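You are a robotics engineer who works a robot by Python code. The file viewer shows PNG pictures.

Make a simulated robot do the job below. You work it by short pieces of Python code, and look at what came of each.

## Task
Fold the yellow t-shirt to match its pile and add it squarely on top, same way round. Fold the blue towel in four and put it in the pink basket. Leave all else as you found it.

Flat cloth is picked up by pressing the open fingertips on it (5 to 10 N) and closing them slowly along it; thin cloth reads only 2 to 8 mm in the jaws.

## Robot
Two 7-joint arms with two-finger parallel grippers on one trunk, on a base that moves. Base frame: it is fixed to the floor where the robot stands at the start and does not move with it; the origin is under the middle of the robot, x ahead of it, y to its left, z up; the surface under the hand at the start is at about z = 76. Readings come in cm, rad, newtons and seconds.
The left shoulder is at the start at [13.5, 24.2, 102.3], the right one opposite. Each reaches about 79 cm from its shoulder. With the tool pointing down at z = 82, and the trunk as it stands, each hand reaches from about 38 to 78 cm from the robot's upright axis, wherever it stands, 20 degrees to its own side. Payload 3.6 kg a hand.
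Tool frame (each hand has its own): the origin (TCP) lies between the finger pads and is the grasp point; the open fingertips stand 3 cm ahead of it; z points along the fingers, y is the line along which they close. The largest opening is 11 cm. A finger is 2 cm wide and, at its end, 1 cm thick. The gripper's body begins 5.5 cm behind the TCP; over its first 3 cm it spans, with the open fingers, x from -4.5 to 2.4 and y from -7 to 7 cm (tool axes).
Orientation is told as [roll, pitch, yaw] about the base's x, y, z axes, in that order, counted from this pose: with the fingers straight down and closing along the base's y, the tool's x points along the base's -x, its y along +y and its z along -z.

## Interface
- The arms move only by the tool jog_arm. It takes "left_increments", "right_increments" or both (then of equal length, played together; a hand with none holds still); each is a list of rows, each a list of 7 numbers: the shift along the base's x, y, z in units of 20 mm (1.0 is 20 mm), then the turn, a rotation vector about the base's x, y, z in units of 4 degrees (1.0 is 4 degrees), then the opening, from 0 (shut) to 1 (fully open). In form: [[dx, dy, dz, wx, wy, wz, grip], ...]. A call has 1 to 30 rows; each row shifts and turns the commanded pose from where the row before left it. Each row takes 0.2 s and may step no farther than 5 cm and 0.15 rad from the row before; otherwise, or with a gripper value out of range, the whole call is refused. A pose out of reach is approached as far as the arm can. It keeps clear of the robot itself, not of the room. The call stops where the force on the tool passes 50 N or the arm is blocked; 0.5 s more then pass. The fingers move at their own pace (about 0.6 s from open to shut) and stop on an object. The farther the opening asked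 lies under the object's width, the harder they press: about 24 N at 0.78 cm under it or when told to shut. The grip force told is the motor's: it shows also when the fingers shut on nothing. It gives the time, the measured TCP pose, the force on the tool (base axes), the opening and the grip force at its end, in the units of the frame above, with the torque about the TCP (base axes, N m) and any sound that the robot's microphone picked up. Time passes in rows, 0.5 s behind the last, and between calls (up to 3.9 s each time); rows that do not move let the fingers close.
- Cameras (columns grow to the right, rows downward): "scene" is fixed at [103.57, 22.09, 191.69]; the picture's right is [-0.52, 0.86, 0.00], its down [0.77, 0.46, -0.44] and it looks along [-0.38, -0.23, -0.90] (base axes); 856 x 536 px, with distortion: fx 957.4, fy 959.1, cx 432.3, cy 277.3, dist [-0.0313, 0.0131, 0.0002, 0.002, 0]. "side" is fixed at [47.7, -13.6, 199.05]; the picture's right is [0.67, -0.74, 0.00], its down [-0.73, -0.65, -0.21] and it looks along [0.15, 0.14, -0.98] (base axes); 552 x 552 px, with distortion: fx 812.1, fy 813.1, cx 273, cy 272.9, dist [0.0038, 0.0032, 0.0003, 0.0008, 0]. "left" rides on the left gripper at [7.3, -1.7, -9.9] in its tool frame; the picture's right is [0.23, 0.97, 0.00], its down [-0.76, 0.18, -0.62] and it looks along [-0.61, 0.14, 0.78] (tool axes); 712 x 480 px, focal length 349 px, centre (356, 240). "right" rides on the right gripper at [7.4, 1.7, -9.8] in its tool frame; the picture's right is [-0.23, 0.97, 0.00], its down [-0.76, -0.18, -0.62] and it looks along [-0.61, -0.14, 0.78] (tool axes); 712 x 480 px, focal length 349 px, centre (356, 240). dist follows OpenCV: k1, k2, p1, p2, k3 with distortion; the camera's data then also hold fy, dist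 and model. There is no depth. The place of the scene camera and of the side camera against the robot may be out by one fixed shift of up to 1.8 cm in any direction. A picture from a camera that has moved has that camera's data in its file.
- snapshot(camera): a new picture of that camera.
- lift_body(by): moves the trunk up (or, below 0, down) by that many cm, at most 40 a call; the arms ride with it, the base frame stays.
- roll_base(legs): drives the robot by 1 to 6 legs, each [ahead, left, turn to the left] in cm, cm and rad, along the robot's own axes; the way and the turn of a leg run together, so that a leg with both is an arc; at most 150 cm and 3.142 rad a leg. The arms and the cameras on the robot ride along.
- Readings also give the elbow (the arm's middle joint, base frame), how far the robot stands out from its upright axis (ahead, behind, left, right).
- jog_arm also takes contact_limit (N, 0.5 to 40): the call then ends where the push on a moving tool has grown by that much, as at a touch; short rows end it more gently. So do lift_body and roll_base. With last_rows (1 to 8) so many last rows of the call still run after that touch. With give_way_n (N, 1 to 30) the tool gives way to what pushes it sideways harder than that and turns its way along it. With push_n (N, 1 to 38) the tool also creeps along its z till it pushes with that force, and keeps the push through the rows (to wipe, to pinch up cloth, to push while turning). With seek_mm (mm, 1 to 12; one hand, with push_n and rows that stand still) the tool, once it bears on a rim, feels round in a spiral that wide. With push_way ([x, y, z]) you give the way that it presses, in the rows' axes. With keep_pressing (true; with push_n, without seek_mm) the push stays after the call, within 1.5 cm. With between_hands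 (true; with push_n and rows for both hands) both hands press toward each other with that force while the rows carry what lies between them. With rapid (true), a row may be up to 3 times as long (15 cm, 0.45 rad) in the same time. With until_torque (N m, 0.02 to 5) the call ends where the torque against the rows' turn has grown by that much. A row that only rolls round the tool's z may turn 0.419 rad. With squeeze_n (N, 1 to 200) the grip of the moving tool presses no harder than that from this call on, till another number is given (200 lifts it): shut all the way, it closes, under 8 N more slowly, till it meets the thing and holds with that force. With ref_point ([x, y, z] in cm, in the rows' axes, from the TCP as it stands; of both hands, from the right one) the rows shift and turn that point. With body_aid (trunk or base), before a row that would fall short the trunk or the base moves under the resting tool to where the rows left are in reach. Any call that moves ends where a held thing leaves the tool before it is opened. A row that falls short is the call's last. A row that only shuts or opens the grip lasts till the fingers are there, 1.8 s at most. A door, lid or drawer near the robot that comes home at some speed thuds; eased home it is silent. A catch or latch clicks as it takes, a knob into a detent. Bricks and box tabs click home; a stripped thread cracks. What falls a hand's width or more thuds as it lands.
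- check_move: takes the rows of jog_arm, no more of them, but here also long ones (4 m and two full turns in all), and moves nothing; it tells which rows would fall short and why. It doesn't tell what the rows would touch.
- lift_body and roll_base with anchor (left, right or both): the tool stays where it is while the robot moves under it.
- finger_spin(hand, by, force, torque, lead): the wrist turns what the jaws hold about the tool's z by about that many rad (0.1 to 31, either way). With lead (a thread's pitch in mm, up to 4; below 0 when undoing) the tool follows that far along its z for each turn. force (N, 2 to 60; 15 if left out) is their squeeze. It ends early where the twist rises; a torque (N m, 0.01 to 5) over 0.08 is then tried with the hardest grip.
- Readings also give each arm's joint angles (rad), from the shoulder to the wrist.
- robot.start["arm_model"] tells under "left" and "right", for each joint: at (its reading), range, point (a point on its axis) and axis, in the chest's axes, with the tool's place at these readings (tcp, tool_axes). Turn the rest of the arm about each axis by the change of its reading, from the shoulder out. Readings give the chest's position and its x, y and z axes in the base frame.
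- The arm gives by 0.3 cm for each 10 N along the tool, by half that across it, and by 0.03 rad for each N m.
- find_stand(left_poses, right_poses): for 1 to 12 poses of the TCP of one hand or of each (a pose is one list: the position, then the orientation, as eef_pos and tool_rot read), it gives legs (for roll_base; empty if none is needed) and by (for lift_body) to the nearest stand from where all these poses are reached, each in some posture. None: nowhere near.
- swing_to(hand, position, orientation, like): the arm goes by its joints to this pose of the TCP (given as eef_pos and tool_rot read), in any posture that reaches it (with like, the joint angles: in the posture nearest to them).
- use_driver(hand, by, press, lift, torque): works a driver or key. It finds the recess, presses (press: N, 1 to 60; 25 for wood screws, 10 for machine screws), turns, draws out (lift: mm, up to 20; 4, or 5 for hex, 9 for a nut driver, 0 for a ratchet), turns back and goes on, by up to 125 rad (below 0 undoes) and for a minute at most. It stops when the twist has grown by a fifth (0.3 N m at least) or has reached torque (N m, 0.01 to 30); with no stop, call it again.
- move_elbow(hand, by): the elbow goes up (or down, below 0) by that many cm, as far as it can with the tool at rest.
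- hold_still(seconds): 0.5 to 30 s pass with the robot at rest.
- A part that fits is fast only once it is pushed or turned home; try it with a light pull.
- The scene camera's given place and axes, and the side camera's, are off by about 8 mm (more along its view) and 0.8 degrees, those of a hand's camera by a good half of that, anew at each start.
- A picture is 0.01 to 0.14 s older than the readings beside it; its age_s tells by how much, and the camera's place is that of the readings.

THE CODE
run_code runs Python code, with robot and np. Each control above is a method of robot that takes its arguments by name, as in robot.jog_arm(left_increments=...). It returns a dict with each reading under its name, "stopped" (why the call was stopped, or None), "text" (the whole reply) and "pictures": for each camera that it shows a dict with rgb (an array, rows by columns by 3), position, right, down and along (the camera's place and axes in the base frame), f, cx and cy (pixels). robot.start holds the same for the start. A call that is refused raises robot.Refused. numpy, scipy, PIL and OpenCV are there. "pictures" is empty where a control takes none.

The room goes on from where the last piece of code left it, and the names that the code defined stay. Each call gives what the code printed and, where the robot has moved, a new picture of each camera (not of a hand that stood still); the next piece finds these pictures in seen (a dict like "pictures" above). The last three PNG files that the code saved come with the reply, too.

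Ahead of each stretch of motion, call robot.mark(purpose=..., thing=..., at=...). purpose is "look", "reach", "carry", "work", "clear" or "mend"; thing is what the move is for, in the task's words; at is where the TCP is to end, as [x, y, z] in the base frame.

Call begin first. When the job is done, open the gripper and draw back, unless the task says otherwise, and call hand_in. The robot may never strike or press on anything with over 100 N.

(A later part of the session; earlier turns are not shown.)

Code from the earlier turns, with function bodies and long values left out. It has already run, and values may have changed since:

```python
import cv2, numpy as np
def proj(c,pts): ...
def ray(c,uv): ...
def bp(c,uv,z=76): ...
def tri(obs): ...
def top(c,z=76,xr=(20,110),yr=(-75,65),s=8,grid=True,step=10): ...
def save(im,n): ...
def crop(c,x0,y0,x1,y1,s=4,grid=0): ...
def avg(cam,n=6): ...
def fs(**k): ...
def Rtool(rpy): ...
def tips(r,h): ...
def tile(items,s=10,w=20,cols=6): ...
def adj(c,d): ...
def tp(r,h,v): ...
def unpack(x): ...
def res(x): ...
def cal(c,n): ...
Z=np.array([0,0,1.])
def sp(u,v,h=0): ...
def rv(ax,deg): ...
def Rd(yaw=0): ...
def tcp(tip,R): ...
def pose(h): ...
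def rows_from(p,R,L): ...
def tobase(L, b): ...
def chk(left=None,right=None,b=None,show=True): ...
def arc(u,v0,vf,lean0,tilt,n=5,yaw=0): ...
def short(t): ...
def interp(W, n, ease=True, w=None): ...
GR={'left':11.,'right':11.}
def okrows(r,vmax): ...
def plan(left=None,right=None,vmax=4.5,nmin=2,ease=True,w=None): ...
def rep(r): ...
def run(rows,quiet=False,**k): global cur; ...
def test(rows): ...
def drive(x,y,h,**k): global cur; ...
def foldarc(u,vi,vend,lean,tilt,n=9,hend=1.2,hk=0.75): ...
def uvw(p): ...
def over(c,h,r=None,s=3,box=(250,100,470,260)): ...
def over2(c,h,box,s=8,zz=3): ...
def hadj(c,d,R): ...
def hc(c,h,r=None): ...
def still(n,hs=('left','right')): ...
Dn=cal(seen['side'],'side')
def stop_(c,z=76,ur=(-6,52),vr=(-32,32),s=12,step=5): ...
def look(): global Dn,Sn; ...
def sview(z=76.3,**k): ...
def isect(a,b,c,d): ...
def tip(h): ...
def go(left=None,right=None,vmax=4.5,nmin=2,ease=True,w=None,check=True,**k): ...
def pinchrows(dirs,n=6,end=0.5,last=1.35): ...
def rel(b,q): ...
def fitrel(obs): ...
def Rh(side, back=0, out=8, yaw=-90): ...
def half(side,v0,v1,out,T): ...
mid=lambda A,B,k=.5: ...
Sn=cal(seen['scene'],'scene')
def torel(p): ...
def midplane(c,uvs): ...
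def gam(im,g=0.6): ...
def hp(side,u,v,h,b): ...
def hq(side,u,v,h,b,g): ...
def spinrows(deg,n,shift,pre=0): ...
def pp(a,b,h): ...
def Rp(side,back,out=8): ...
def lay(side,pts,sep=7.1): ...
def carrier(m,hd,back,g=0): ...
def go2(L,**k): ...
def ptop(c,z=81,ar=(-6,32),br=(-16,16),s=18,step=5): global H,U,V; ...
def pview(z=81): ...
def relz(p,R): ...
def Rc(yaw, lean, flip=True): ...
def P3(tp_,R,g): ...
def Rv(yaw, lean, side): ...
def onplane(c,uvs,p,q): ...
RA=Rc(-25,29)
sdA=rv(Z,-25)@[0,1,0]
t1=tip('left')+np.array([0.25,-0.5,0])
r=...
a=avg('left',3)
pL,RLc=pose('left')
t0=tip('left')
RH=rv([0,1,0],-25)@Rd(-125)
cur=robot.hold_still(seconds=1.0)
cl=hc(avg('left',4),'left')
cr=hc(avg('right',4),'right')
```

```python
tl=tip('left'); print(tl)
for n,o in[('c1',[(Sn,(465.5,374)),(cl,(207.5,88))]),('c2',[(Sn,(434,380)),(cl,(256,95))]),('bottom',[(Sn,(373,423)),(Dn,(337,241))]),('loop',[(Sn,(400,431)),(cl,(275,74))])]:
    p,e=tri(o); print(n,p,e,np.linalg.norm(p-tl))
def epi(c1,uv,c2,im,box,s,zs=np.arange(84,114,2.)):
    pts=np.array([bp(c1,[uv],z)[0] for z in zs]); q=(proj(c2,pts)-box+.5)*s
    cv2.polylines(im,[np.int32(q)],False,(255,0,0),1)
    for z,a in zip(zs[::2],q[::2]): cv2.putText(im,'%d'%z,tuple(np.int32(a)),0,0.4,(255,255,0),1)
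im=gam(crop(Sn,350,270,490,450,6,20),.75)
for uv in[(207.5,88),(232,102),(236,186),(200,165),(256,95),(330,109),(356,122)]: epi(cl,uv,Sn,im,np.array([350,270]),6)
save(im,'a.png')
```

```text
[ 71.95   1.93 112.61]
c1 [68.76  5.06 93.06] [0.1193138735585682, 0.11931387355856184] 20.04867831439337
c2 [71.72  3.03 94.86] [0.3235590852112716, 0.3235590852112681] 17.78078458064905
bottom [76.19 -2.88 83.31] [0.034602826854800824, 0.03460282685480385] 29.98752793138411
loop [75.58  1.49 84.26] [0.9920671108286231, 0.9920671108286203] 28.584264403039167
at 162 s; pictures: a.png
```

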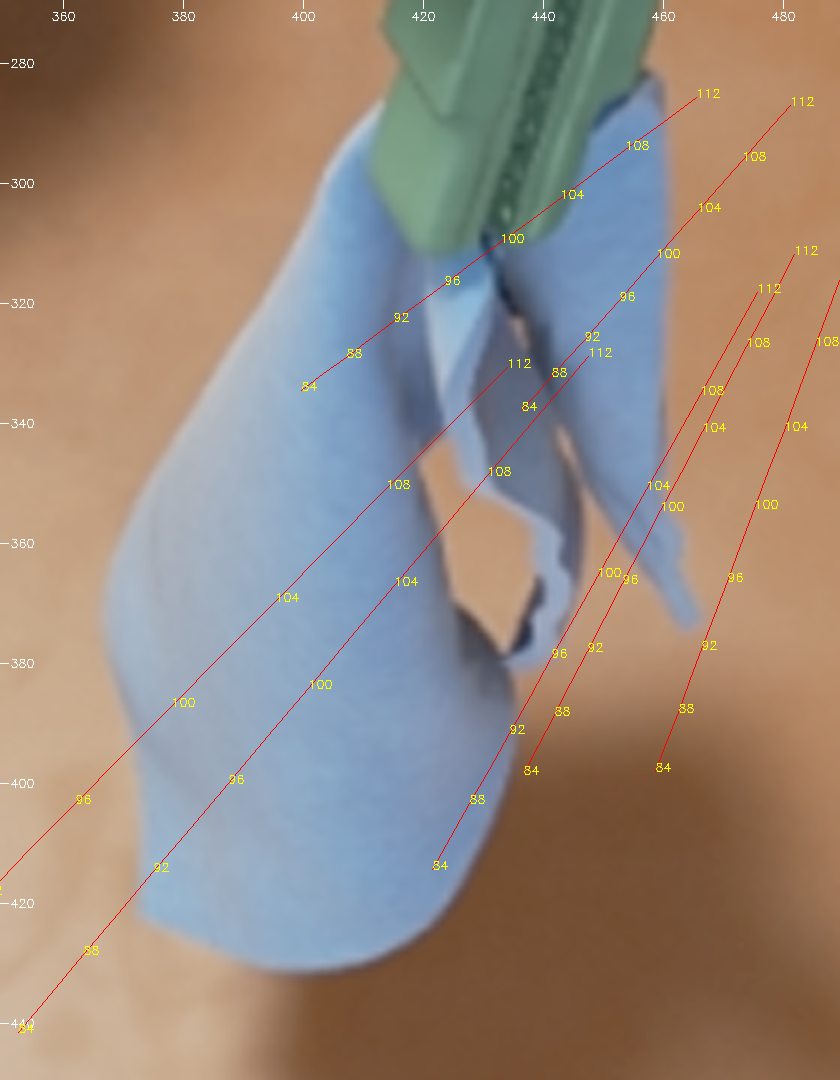

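```python
def dens(poly,k=30):
    poly=np.array(poly,float); return np.concatenate([np.linspace(a,b,k) for a,b in zip(poly[:-1],poly[1:])])
def match(c1,pts,c2,poly):
    D=dens(poly); out=[]
    for uv in pts:
        best=min((tri([(c1,uv),(c2,q)]) for q in D),key=lambda t:t[1][0]); out.append(np.r_[best[0],best[1][0]])
    return np.array(out)
print('low',match(cl,[(207,90),(208,105),(208.5,120),(206,140),(201,160)],Sn,[(464,374),(456,361),(448,348),(442,333),(436,320),(431,310)]))
print('up',match(cl,[(208,88),(220,94),(230,101),(234,120),(236,150),(240,180)],Sn,[(465,374),(461,364),(461,355),(459,345),(460,320),(459,285)]))
```

```text
low [[68.64  4.86 92.49  0.16]
 [67.99  3.92 91.58  0.01]
 [67.31  2.84 91.39  0.01]
 [66.02  1.23 89.86  0.  ]
 [64.38 -0.44 88.4   0.  ]]
up [[ 68.8    5.03  93.09   0.13]
 [ 69.32   4.75  96.01   0.01]
 [ 69.6    4.63  99.95   0.  ]
 [ 69.17   4.1  102.95   0.  ]
 [ 68.46   3.63 106.93   0.01]
 [ 68.01   3.22 109.95   0.01]]
at 162 s; pictures: none, as the robot has not moved
```

```python
pL,RLc=pose('left'); pR,RRc=pose('right')
RH1=rv([0,1,0],-22)@Rd(-50); RH2=rv([0,1,0],-20)@Rd(25)
RG=Rc(24,85)
robot.mark(purpose='reach',thing='blue towel',at=list(map(float,tcp([80.5,-9,93],RG))))
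go(left=[P3([75,-1,112.5],RH1,0),P3([78,-4,112],RH2,0)],right=[P3([68,-18,91],mid(RRc,RG),4.5),P3([70,-13.5,93],RG,4.5)],w=np.ones(2))
cur=robot.hold_still(seconds=1.0)
look(); cl=hc(avg('left',3),'left'); cr=hc(avg('right',3),'right')
```

```text
28 right hand would fall short: row 14, 15, 16, 17, 21, 22 (row 14: joint 4, 5, 7 at its end (1 is at the shoulder); short by 0.1 cm and 0.105 rad; another posture of the arm reaches the last pose; with body_aid the robot looks for a place from which the rows are in reach)
Traceback (most recent call last):
  File "code72", line 6, in <module>
    go(left=[P3([75,-1,112.5],RH1,0),P3([78,-4,112],RH2,0)],right=[P3([68,-18,91],mid(RRc,RG),4.5),P3([70,-13.5,93],RG,4.5)],w=np.ones(2))
    ~~^^^^^^^^^^^^^^^^^^^^^^^^^^^^^^^^^^^^^^^^^^^^^^^^^^^^^^^^^^^^^^^^^^^^^^^^^^^^^^^^^^^^^^^^^^^^^^^^^^^^^^^^^^^^^^^^^^^^^^^^^^^^^^^^^^^^
  File "code24", line 4, in go
    if check and not test(rows): raise RuntimeError('not run')
                                 ^^^^^^^^^^^^^^^^^^^^^^^^^^^^^
RuntimeError: not run
at 162 s; pictures: scene, side
```

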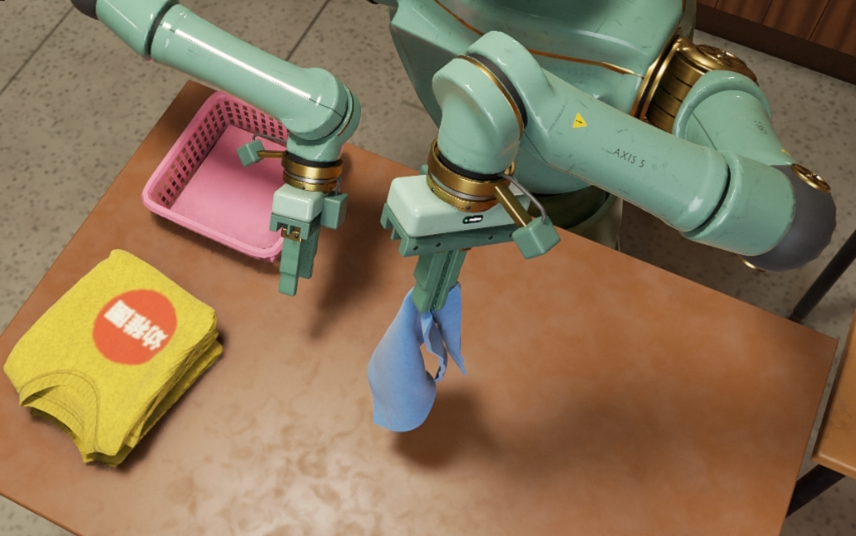

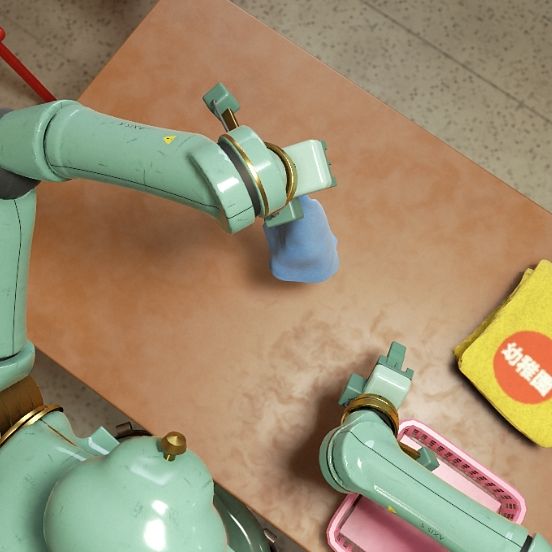

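```python
def tchk(**k):
    rows=plan(**k); n=len(next(iter(rows.values())))
    if n>30:
        # same path in coarser rows
        rows={h:rows_from(*pose(h),interp([(*pose(h),GR[h])]+list(k[h]),30,False,k.get('w'))) for h in rows}
    return short(robot.check_move(**{h+'_increments':v for h,v in rows.items()})['text'])
for ty in(-6,-12):
  for hd in(25,40,55,90):
    for pit in(65,78):
        rot=hd+180-51.5
        if hd>70: rot-=360
        RH1=rv([0,1,0],-22)@Rd(-125+rot/2); RH2=rv([0,1,0],-20)@Rd(-125+rot)
        T=np.array([78,ty,112.]); c=T+rv(Z,rot)@np.array([-3.2,3.1,-19.]); RG=Rc(hd,pit)
        print(ty,hd,pit,tchk(left=[P3((T+tip('left'))/2,RH1,0),P3(T,RH2,0),P3(T,RH2,0)],right=[P3((c-9*RG[:,2]+tip('right'))/2,mid(RRc,RG),4.5),P3(c-9*RG[:,2],RG,4.5),P3(c+2.5*RG[:,2],RG,4.5)],w=np.array([1,1,.5])))
```

```text
-6 25 65 [('right hand', 'row 24, 27, 28, 29, 30 ', 'joint 5 at its end (1 is at the shoulder)', '0.4')]
-6 25 78 [('right hand', 'row 20, 21, 22, 23, 24 ', 'joint 1, 5 at its end (1 is at the shoulder)', '0.3')]
-6 40 65 OK
-6 40 78 [('right hand', 'row 9, 18, 19, 20, 21, 22, 23, 24 ', 'joint 5, 7 at its end (1 is at the shoulder)', '0.3')]
-6 55 65 OK
-6 55 78 [('right hand', 'row 7, 8, 9, 10, 11, 12, 13, 14, 15, 16, 17, 18, 19, 20, 21, 22, 23, 24 ', 'joint 5, 7 at its end (1 is at the shoulder)', '0.3')]
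-6 90 65 OK
-6 90 78 [('right hand', 'row 5, 6, 7, 8, 9, 10, 11, 12, 13, 14, 15, 16, 17, 18, 19, 20, 21, 22, 23, 24, 26, 27, 28, 29, 30 ', 'joint 5 at its end (1 is at the shoulder)', '0.6')]
-12 25 65 [('right hand', 'row 24, 26, 27, 28, 29, 30 ', 'joint 5 at its end (1 is at the shoulder)', '0.3')]
-12 25 78 [('right hand', 'row 16, 17, 19, 20, 22, 24 ', 'joint 5 at its end (1 is at the shoulder)', '0.2')]
-12 40 65 OK
-12 40 78 [('right hand', 'row 11, 12, 13, 14, 15, 16, 17, 18, 19, 20, 21, 22, 23, 24 ', 'joint 5 at its end (1 is at the shoulder)', '0.3')]
-12 55 65 OK
-12 55 78 [('right hand', 'row 7, 8, 9, 10, 11, 12, 13, 14, 15, 16, 17, 18, 19, 20, 21, 22, 23, 24 ', 'joint 5 at its end (1 is at the shoulder)', '0.4')]
-12 90 65 OK
-12 90 78 [('right hand', 'row 5, 6, 7, 8, 9, 10, 11, 12, 13, 14, 15, 16, 17, 18, 30 ', 'joint 5 at its end (1 is at the shoulder)', '0.6')]
at 162 s; pictures: scene, side
```

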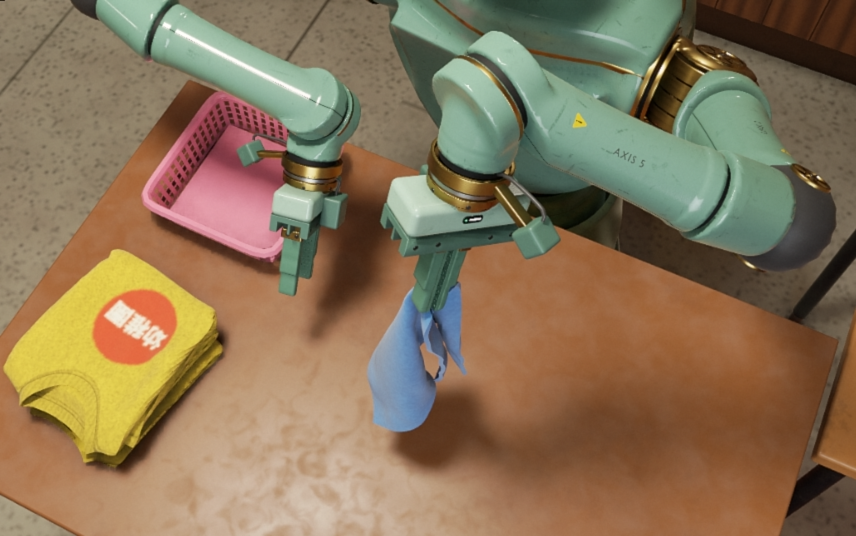

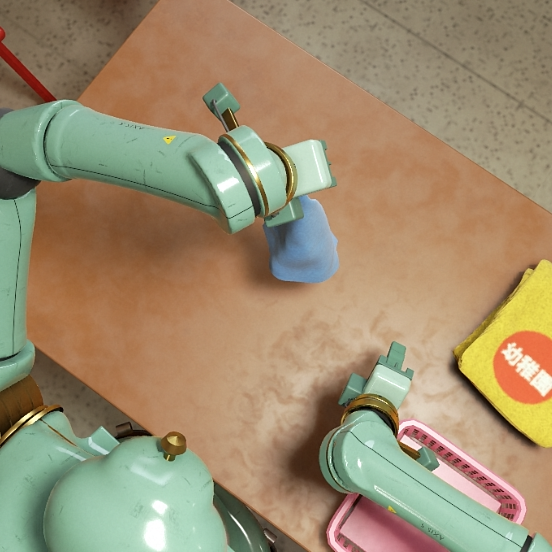

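```python
hd,pit=42,65; rot=hd+180-51.5
RH1=rv([0,1,0],-22)@Rd(-125+rot/2); RH2=rv([0,1,0],-20)@Rd(-125+rot)
T=np.array([78,-7,112.]); c=T+rv(Z,rot)@np.array([-3.2,3.1,-19.]); RG=Rc(hd,pit); print(c)
robot.mark(purpose='reach',thing='blue towel',at=list(map(float,tcp(c,RG))))
go(left=[P3((T+tip('left'))/2,RH1,0),P3(T,RH2,0)],right=[P3((c-10*RG[:,2]+tip('right'))/2,mid(RRc,RG),4.5),P3(c-10*RG[:,2],RG,4.5)],w=np.ones(2))
cur=robot.hold_still(seconds=1.0)
look(); cl=hc(avg('left',3),'left'); cr=hc(avg('right',3),'right')
save(cr['rgb'],'a.png')
```

```text
[ 80.64 -10.59  93.  ]
32 every row is in reach
t 168.9 stopped None base [15.1, -11.33, -0.005] chest [26.74, -11.37, 102.91]
left tcp [76.98, -7.01, 114.89] tip [ 78.01  -7.01 112.07] rot [-0.255, -0.244, 0.824] F [-0.3, 0.2, -0.3] open 0.36 23.4 q [2.588, 0.12, -1.689, 1.014, 2.601, -2.079, 2.395]
right tcp [71.94, -18.45, 98.47] tip [ 73.96 -16.63  97.19] rot [0.007, 1.131, -2.4] F [-0.8, 0.2, 0.3] open 4.51 0.0 q [2.464, 0.796, -2.059, 2.241, -2.653, 0.646, 1.227]
at 170 s; pictures: scene, right, left, side, a.png
```

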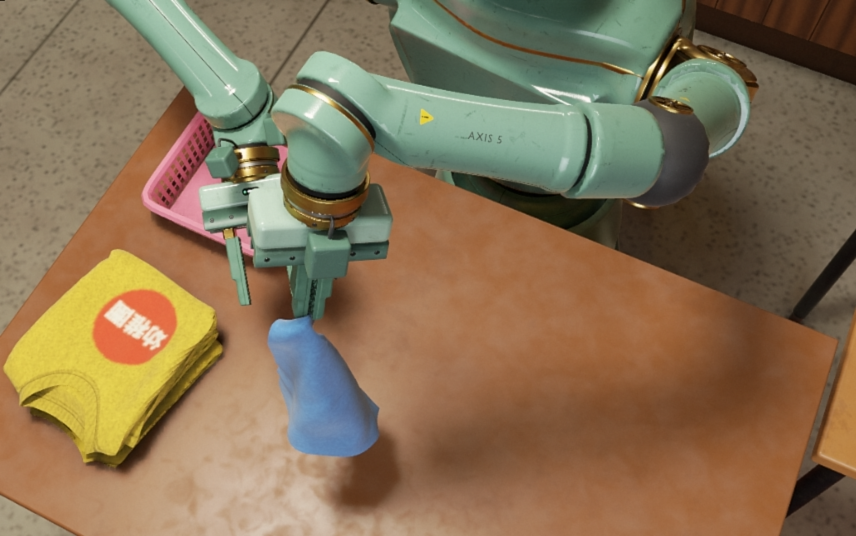

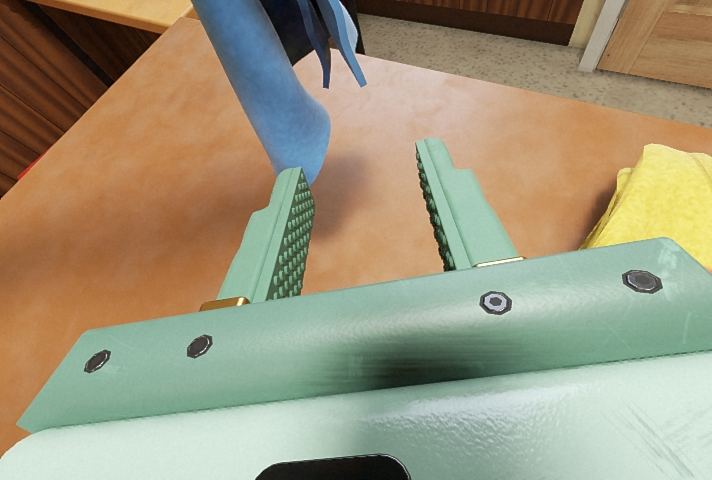

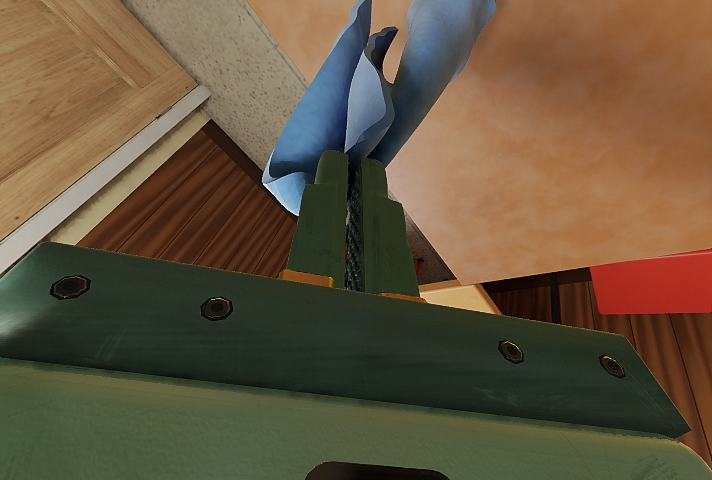

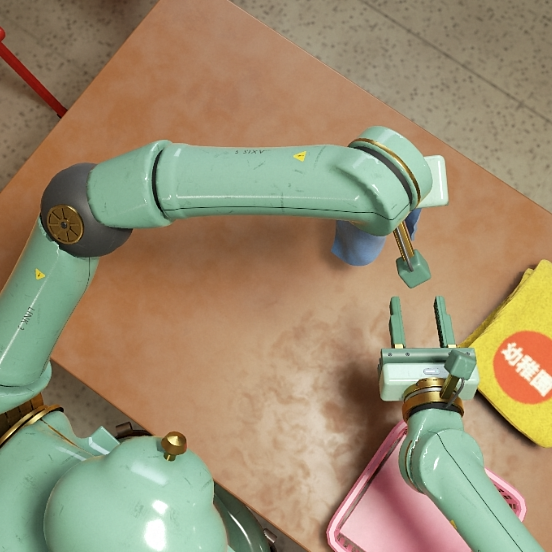

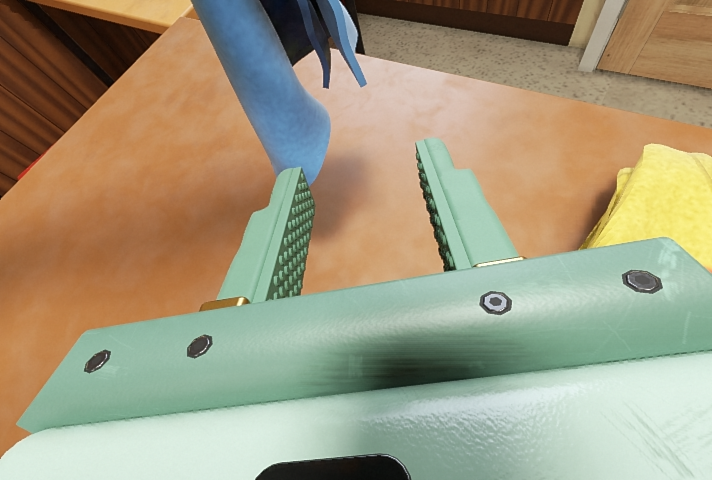

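```python
save(np.hstack([gam(crop(cr,260,0,400,130,5,20),.6),gam(crop(cl,310,0,450,130,5,20),.6)]),'a.png')
for n,o in[('c1',[(cr,(363,85)),(cl,(366,-2))]),('c2',[(cr,(326,87)),(cl,(396,28))]),('x',[(cr,(363,85)),(cl,(396,28))]),('y',[(cr,(326,87)),(cl,(366,-2))])]:
    p,e=tri(o); print(n,p,e,np.linalg.norm(p-tip('left')),RG.T@(p-tip('right')))
print(cr['position'],cl['position'])
```

```text
c1 [ 81.3  -10.44  93.51] [0.016044386557891498, 0.016044386557866747] 19.145610246470532 [ 0.7   0.32 10.25]
c2 [80.57 -7.56 92.83] [0.13734732772932587, 0.1373473277293421] 19.41121881491652 [ 0.66 -2.3  11.8 ]
x [82.09 -7.92 91.19] [1.263769982032888, 1.2637699820328752] 21.2830232147154 [-0.45 -1.02 13.29]
y [ 79.65 -10.28  95.49] [0.8809823500155182, 0.8809823500155183] 16.972216213626684 [ 2.02 -0.9   8.4 ]
[ 68.4  -23.37 108.83] [ 70.03 -12.76 122.76]
at 170 s; pictures: a.png
```

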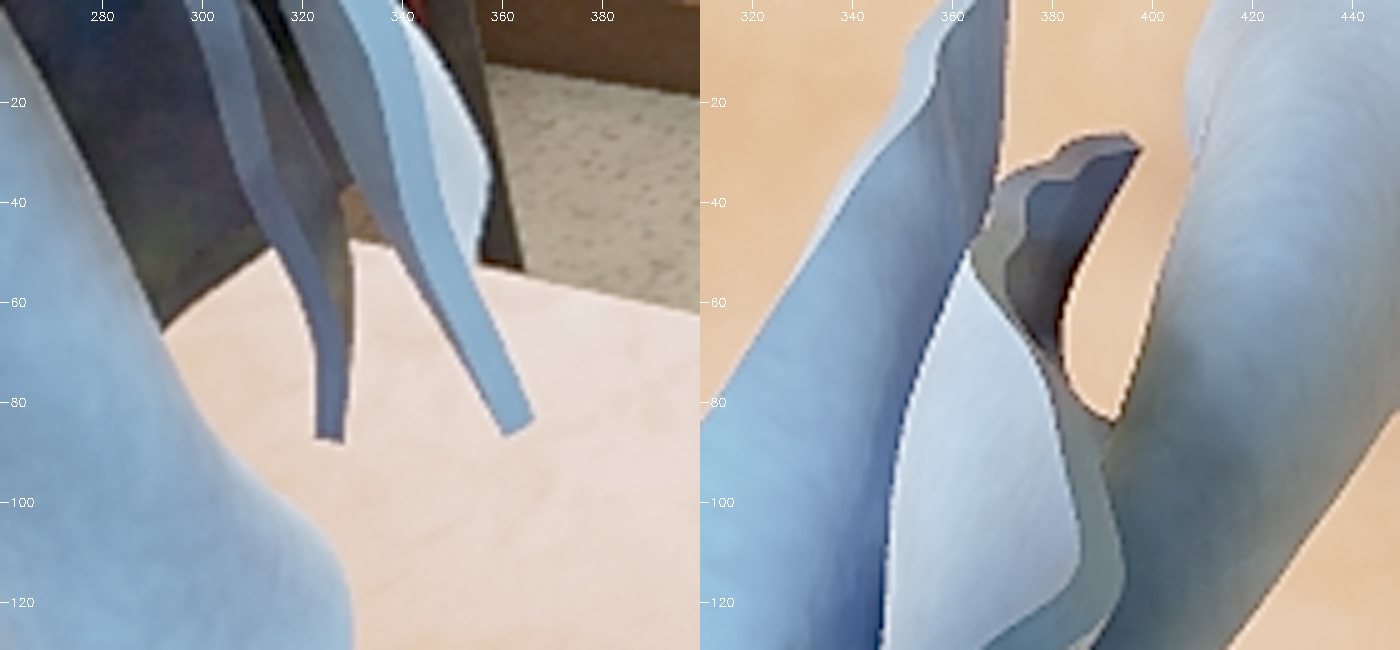

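```python
cr0=cr; t0=tip('right')
go(right=[P3(t0+RG@np.array([1.8,0.5,7.8]),RG,3.2)],vmax=2.5,quiet=True)
cr=hc(avg('right',3),'right'); save(gam(over(cr,'right',s=5,box=(270,30,450,230)),.7),'a.png')
```

```text
5 every row is in reach
at 172 s; pictures: scene, right, side, a.png
```

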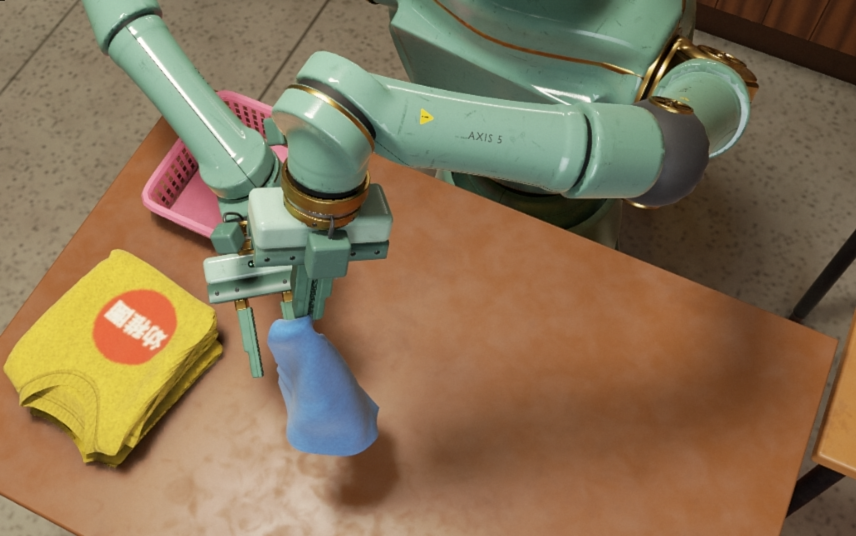

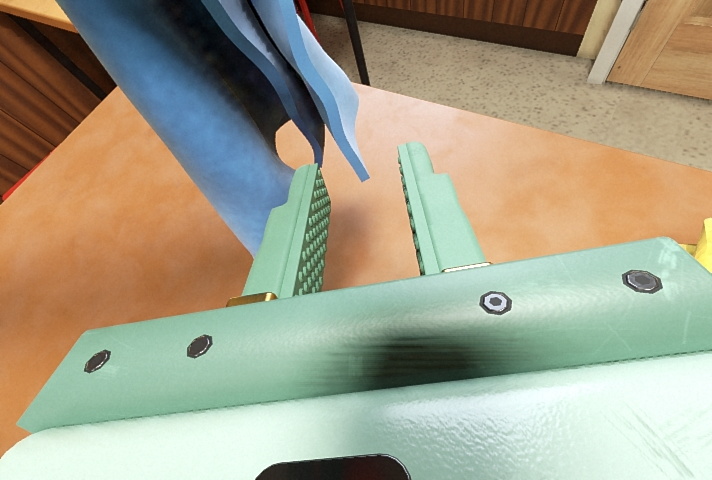

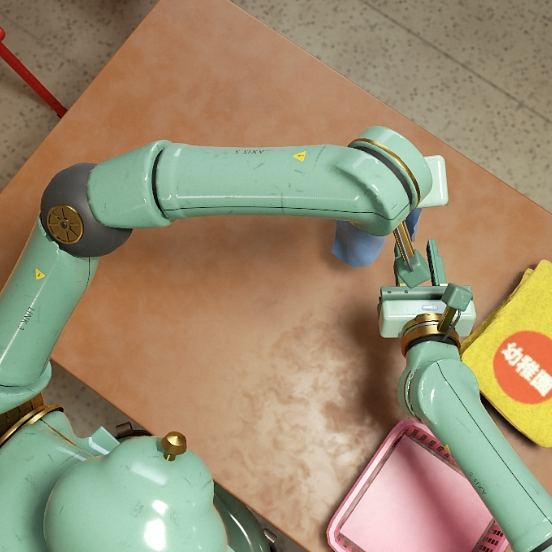

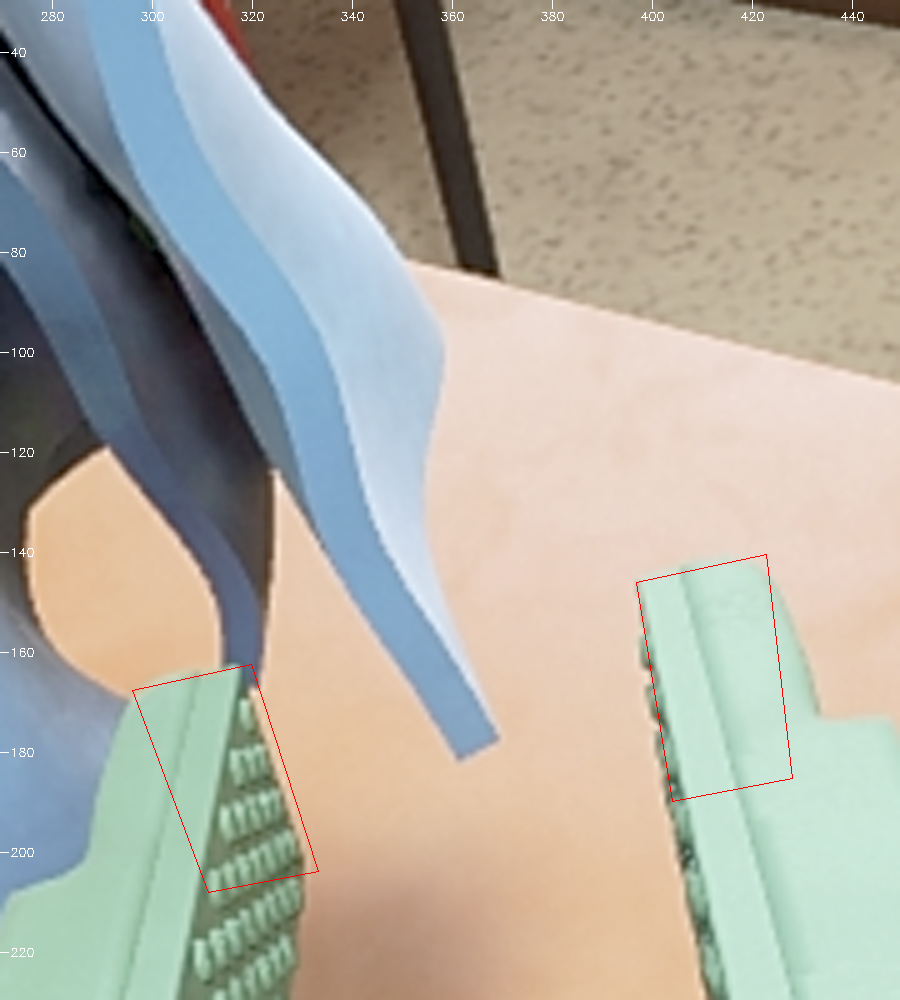

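```python
pR,RRc=pose('right'); t0=tip('right')
p,e=tri([(cr0,(363.2,85)),(cr,(365.2,179.5))]); print(p,e,RRc.T@(p-t0)); c1=p
m=match(cr,[(365,179),(352,156),(340,136),(331,105),(315,80),(298,45)],cr0,[(363,85),(355,68),(346,48),(341,30),(339,15),(333,0)])
print(np.c_[(m[:,:3]-t0)@RRc,m[:,3]])
m=match(cr,[(355,130),(358,100)],cr0,[(356,58),(355,50),(357,35),(350,18),(342,5)])
print('low edge',np.c_[(m[:,:3]-t0)@RRc,m[:,3]])
m=match(cr,[(317,158),(313,142),(296,115),(285,88)],cr0,[(326,87),(325,66),(316,48),(307,28),(303,5)])
print('other',np.c_[(m[:,:3]-t0)@RRc,m[:,3]])
```

```text
[ 80.46 -11.35  94.54] [0.031376523931269114, 0.0313765239312721] [-0.66 -0.07  0.93]
[[-0.68 -0.08  1.02  0.03]
 [ 0.3  -0.41  1.47  0.  ]
 [ 1.54 -0.61  0.86  0.  ]
 [ 2.94 -0.57  0.41  0.  ]
 [ 3.78 -0.82  0.66  0.13]
 [ 4.15 -1.22  2.88  0.69]]
low edge [[ 1.94  0.11  0.08  0.  ]
 [ 1.05 -0.01  6.55  0.05]]
other [[-1.13 -2.8   5.27  0.  ]
 [ 0.43 -2.39  3.71  0.  ]
 [ 2.05 -2.63  3.16  0.  ]
 [ 3.41 -2.55  2.5   0.  ]]
at 172 s; pictures: none, as the robot has not moved
```

```python
t1=t0+RRc@np.array([0.85,-0.15,3.3])
robot.mark(purpose='reach',thing='blue towel',at=list(map(float,tcp(t1,RRc))))
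go(right=[P3(t1,RRc,2.4)],nmin=4,quiet=True)
r=run({'right':[[0,0,0,0,0,0,0]]*2},squeeze_n=22)
```

```text
4 every row is in reach
t 173.5 stopped None base [15.1, -11.33, -0.005] chest [26.72, -11.36, 102.98]
left tcp [76.99, -7.0, 114.88] tip [ 78.02  -7.   112.06] rot [-0.254, -0.244, 0.822] F [-0.3, 0.0, -0.3] open 0.36 23.3 q [2.587, 0.12, -1.689, 1.016, 2.599, -2.077, 2.393]
right tcp [80.49, -11.26, 96.13] tip [82.51 -9.44 94.86] rot [0.004, 1.134, -2.403] F [-0.5, 0.5, 0.7] open 0.29 23.7 q [2.276, 0.489, -1.986, 1.829, -2.63, 0.553, 1.229]
at 174 s; pictures: scene, right, side
```

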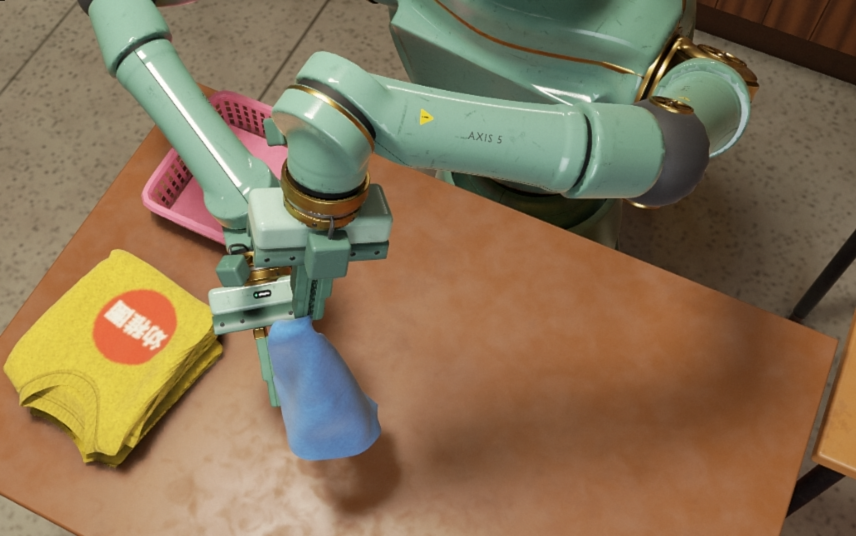

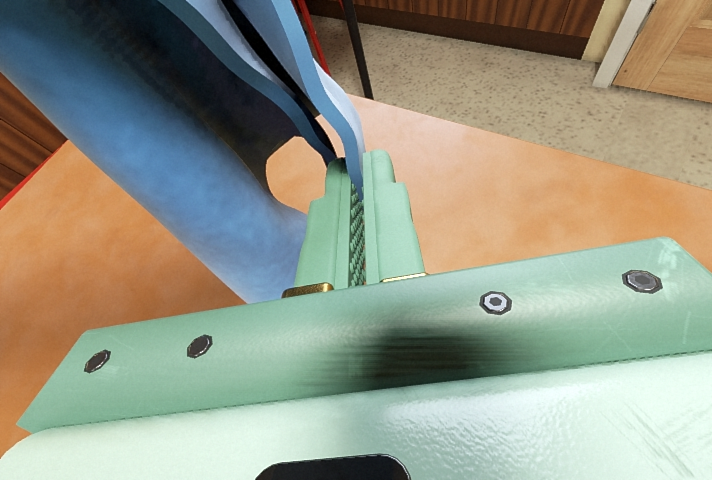

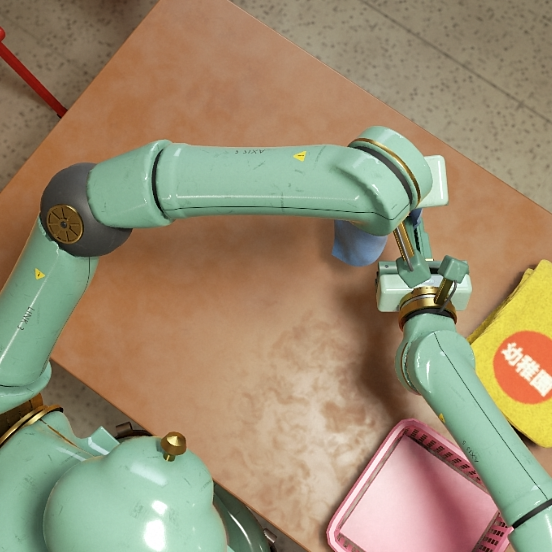

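```python
pL,RLc=pose('left'); pR,RRc=pose('right')
def Rt(lean,out=0,side='left',yaw=0):
    s=1 if side=='left' else -1
    return rv(Z,yaw)@rv([0,1,0],-lean)@rv([1,0,0],-s*out)@Rd(-90)
RL=Rt(15,5,'left'); RR=Rt(15,0,'right')
TLe=np.array([73,2.0,105.]); TRe=np.array([73,-16.3,105.3])
robot.mark(purpose='work',thing='blue towel',at=list(map(float,tcp(TLe,RL))))
Lm=np.array([75.5,-1.5,109.5]); Rm=Lm+17.3*np.array([0.12,-0.78,-0.61])
go(left=[P3(Lm,mid(RLc,RL),0),P3(TLe,RL,0)],right=[P3(Rm,mid(RRc,RR),0),P3(TRe,RR,0)],w=np.ones(2))
cur=robot.hold_still(seconds=0.8); print(cur['left_force'],cur['right_force'])
```

```text
25 every row is in reach
t 179.1 stopped None base [15.1, -11.33, -0.005] chest [26.72, -11.33, 102.93]
left tcp [72.14, 2.29, 107.89] tip [ 72.92   2.04 105.  ] rot [0.264, -0.082, -1.588] F [-0.1, 0.1, 0.0] open 0.34 23.3 q [2.201, 0.527, -1.206, 1.592, 2.569, -2.407, 0.445]
right tcp [72.19, -16.19, 108.25] tip [ 72.97 -16.19 105.35] rot [0.262, 0.002, -1.576] F [-0.2, 0.1, -0.4] open 0.29 24.6 q [2.733, 0.209, -1.983, 1.4, -1.492, 1.717, -1.066]
[-0.1, -0.1, 0.0] [-0.1, -0.2, -0.3]
at 180 s; pictures: scene, right, left, side
```

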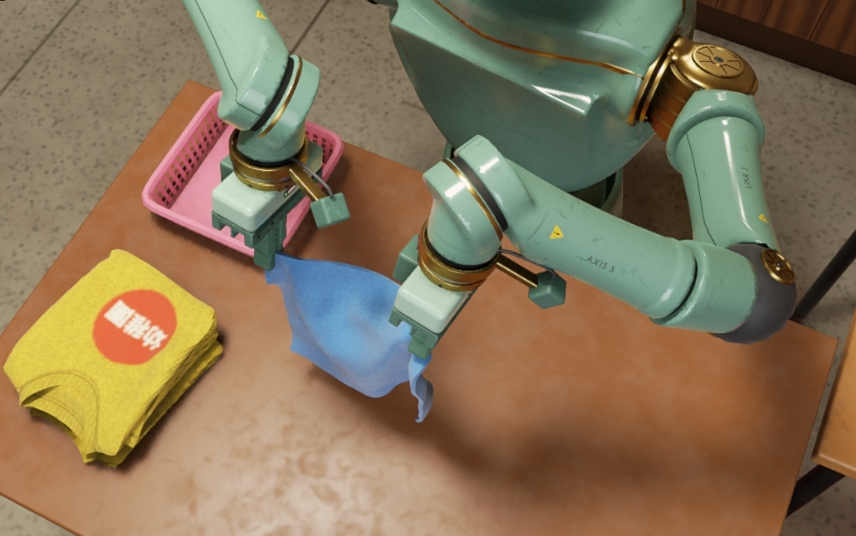

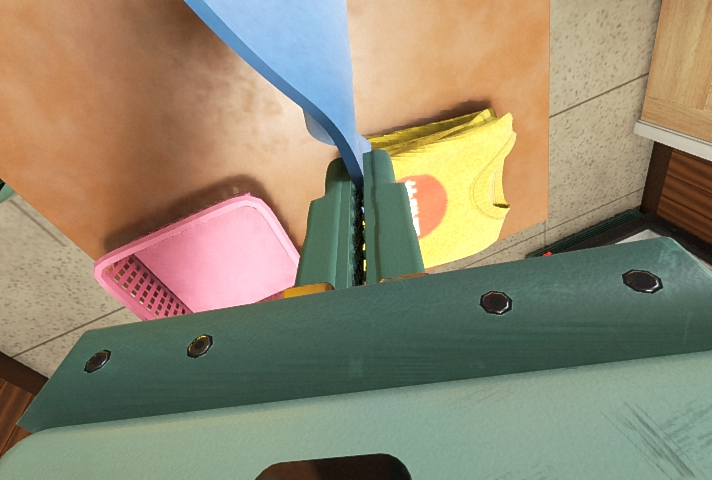

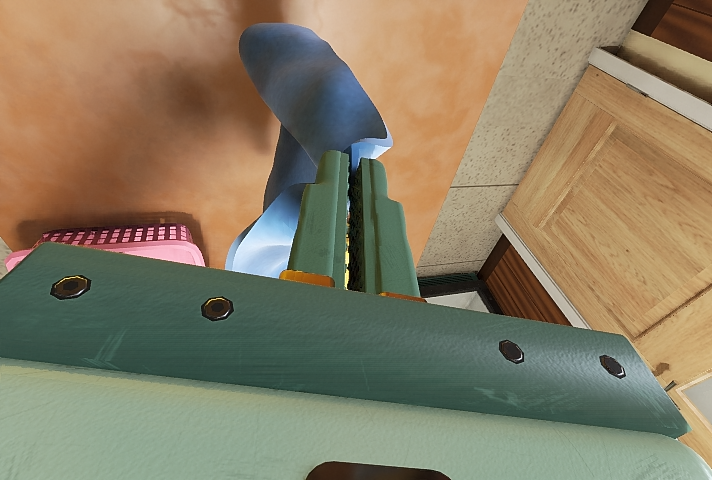

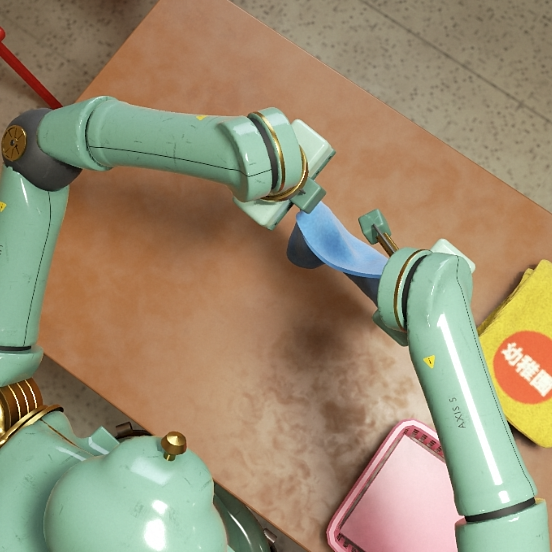

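```python
r=go(left=[P3(TLe+[0,1.0,0],RL,0)],right=[P3(TRe+[0,-0.9,0],RR,0)],nmin=4,contact_limit=2.0)
print(np.linalg.norm(tip('left')-tip('right')))
look(); save(np.hstack([gam(crop(Sn,245,235,455,435,4,20),.8),gam(crop(Dn,275,180,400,305,6,20),.8)[:750].repeat(1,0)[:750] if False else cv2.resize(gam(crop(Dn,275,180,400,305,6,20),.8),(800,800))]),'a.png')
```

```text
4 every row is in reach
t 181.3 stopped None base [15.1, -11.33, -0.005] chest [26.74, -11.34, 102.92]
left tcp [72.24, 3.27, 107.89] tip [ 73.01   3.01 105.  ] rot [0.263, -0.082, -1.595] F [-0.3, -0.1, -0.4] open 0.34 22.9 q [2.196, 0.553, -1.199, 1.599, 2.576, -2.412, 0.426]
right tcp [72.19, -17.19, 108.23] tip [ 72.97 -17.18 105.33] rot [0.262, 0.002, -1.571] F [-0.6, 0.1, -0.4] open 0.29 23.5 q [2.738, 0.239, -1.986, 1.424, -1.494, 1.712, -1.077]
20.201023858371755
at 182 s; pictures: scene, right, left, side, a.png
```

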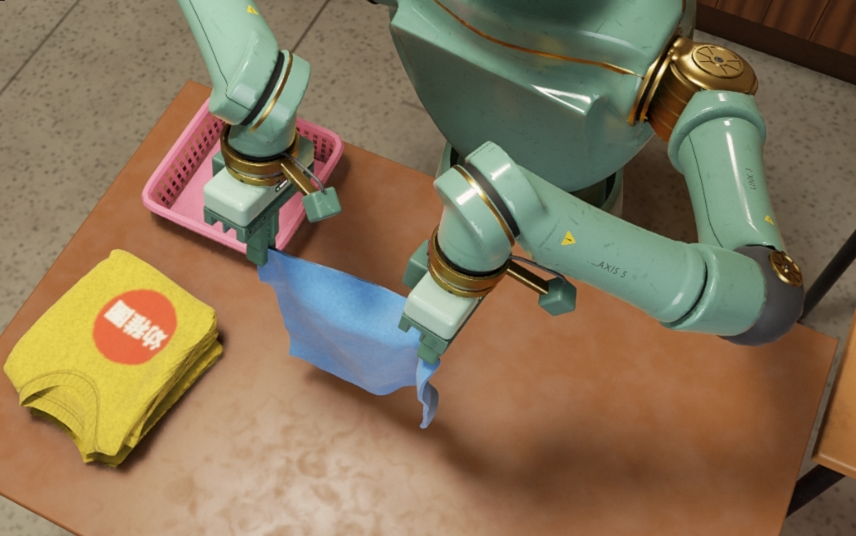

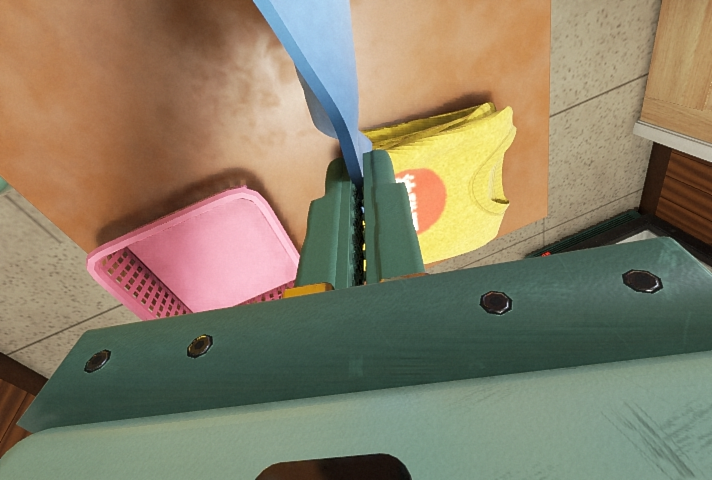

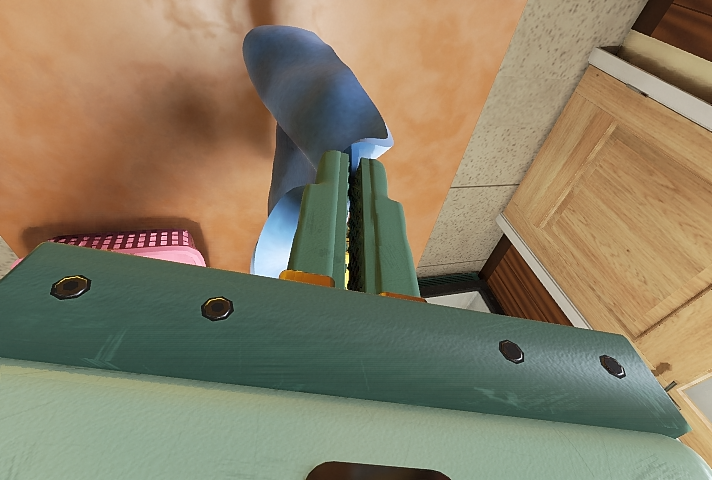

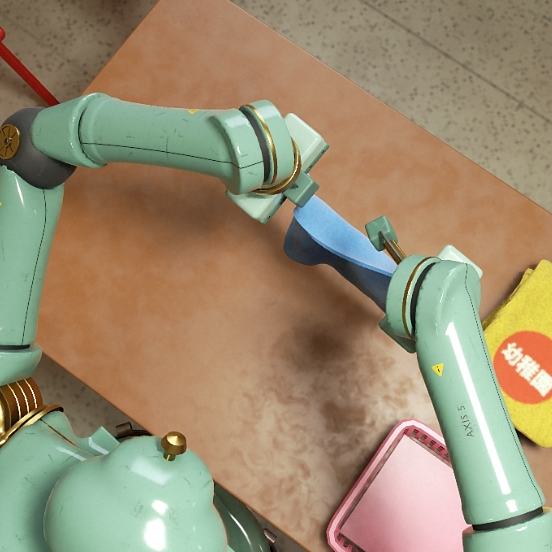

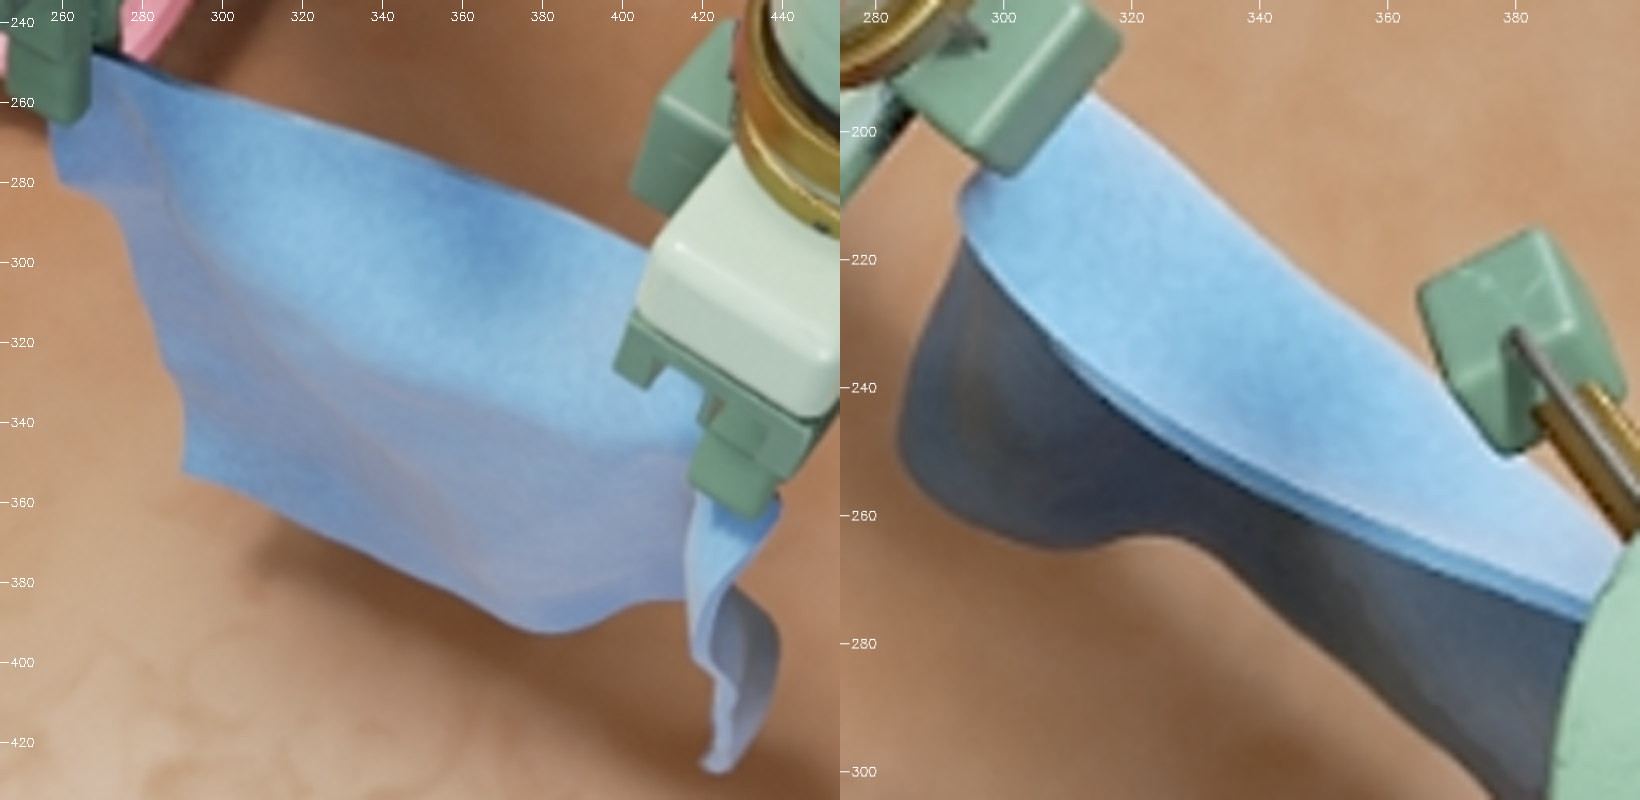

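```python
RL=Rt(15,38,'left')
r=go(left=[P3(TLe+[0,1.5,0],RL,0)],right=[P3(TRe+[0,-1.3,0.0],RR,0)],nmin=6)
print(np.linalg.norm(tip('left')-tip('right')))
look(); save(np.hstack([gam(crop(Sn,245,235,475,465,4,20),.8),cv2.resize(gam(crop(Dn,265,170,405,310,6,20),.8),(920,920))]),'a.png')
```

```text
6 every row is in reach
t 184.3 stopped None base [15.1, -11.33, -0.005] chest [26.74, -11.36, 102.92]
left tcp [72.36, 5.36, 107.3] tip [ 72.98   3.51 105.02] rot [0.327, -0.64, -1.766] F [-0.7, -0.5, -0.3] open 0.34 23.3 q [1.784, 0.719, -0.724, 1.679, 2.456, -2.044, 0.044]
right tcp [72.3, -17.64, 108.16] tip [ 73.08 -17.63 105.26] rot [0.262, 0.004, -1.571] F [-0.4, 0.5, -0.6] open 0.29 24.2 q [2.737, 0.25, -1.99, 1.431, -1.497, 1.71, -1.08]
21.138848118712865
at 185 s; pictures: scene, right, left, side, a.png
```

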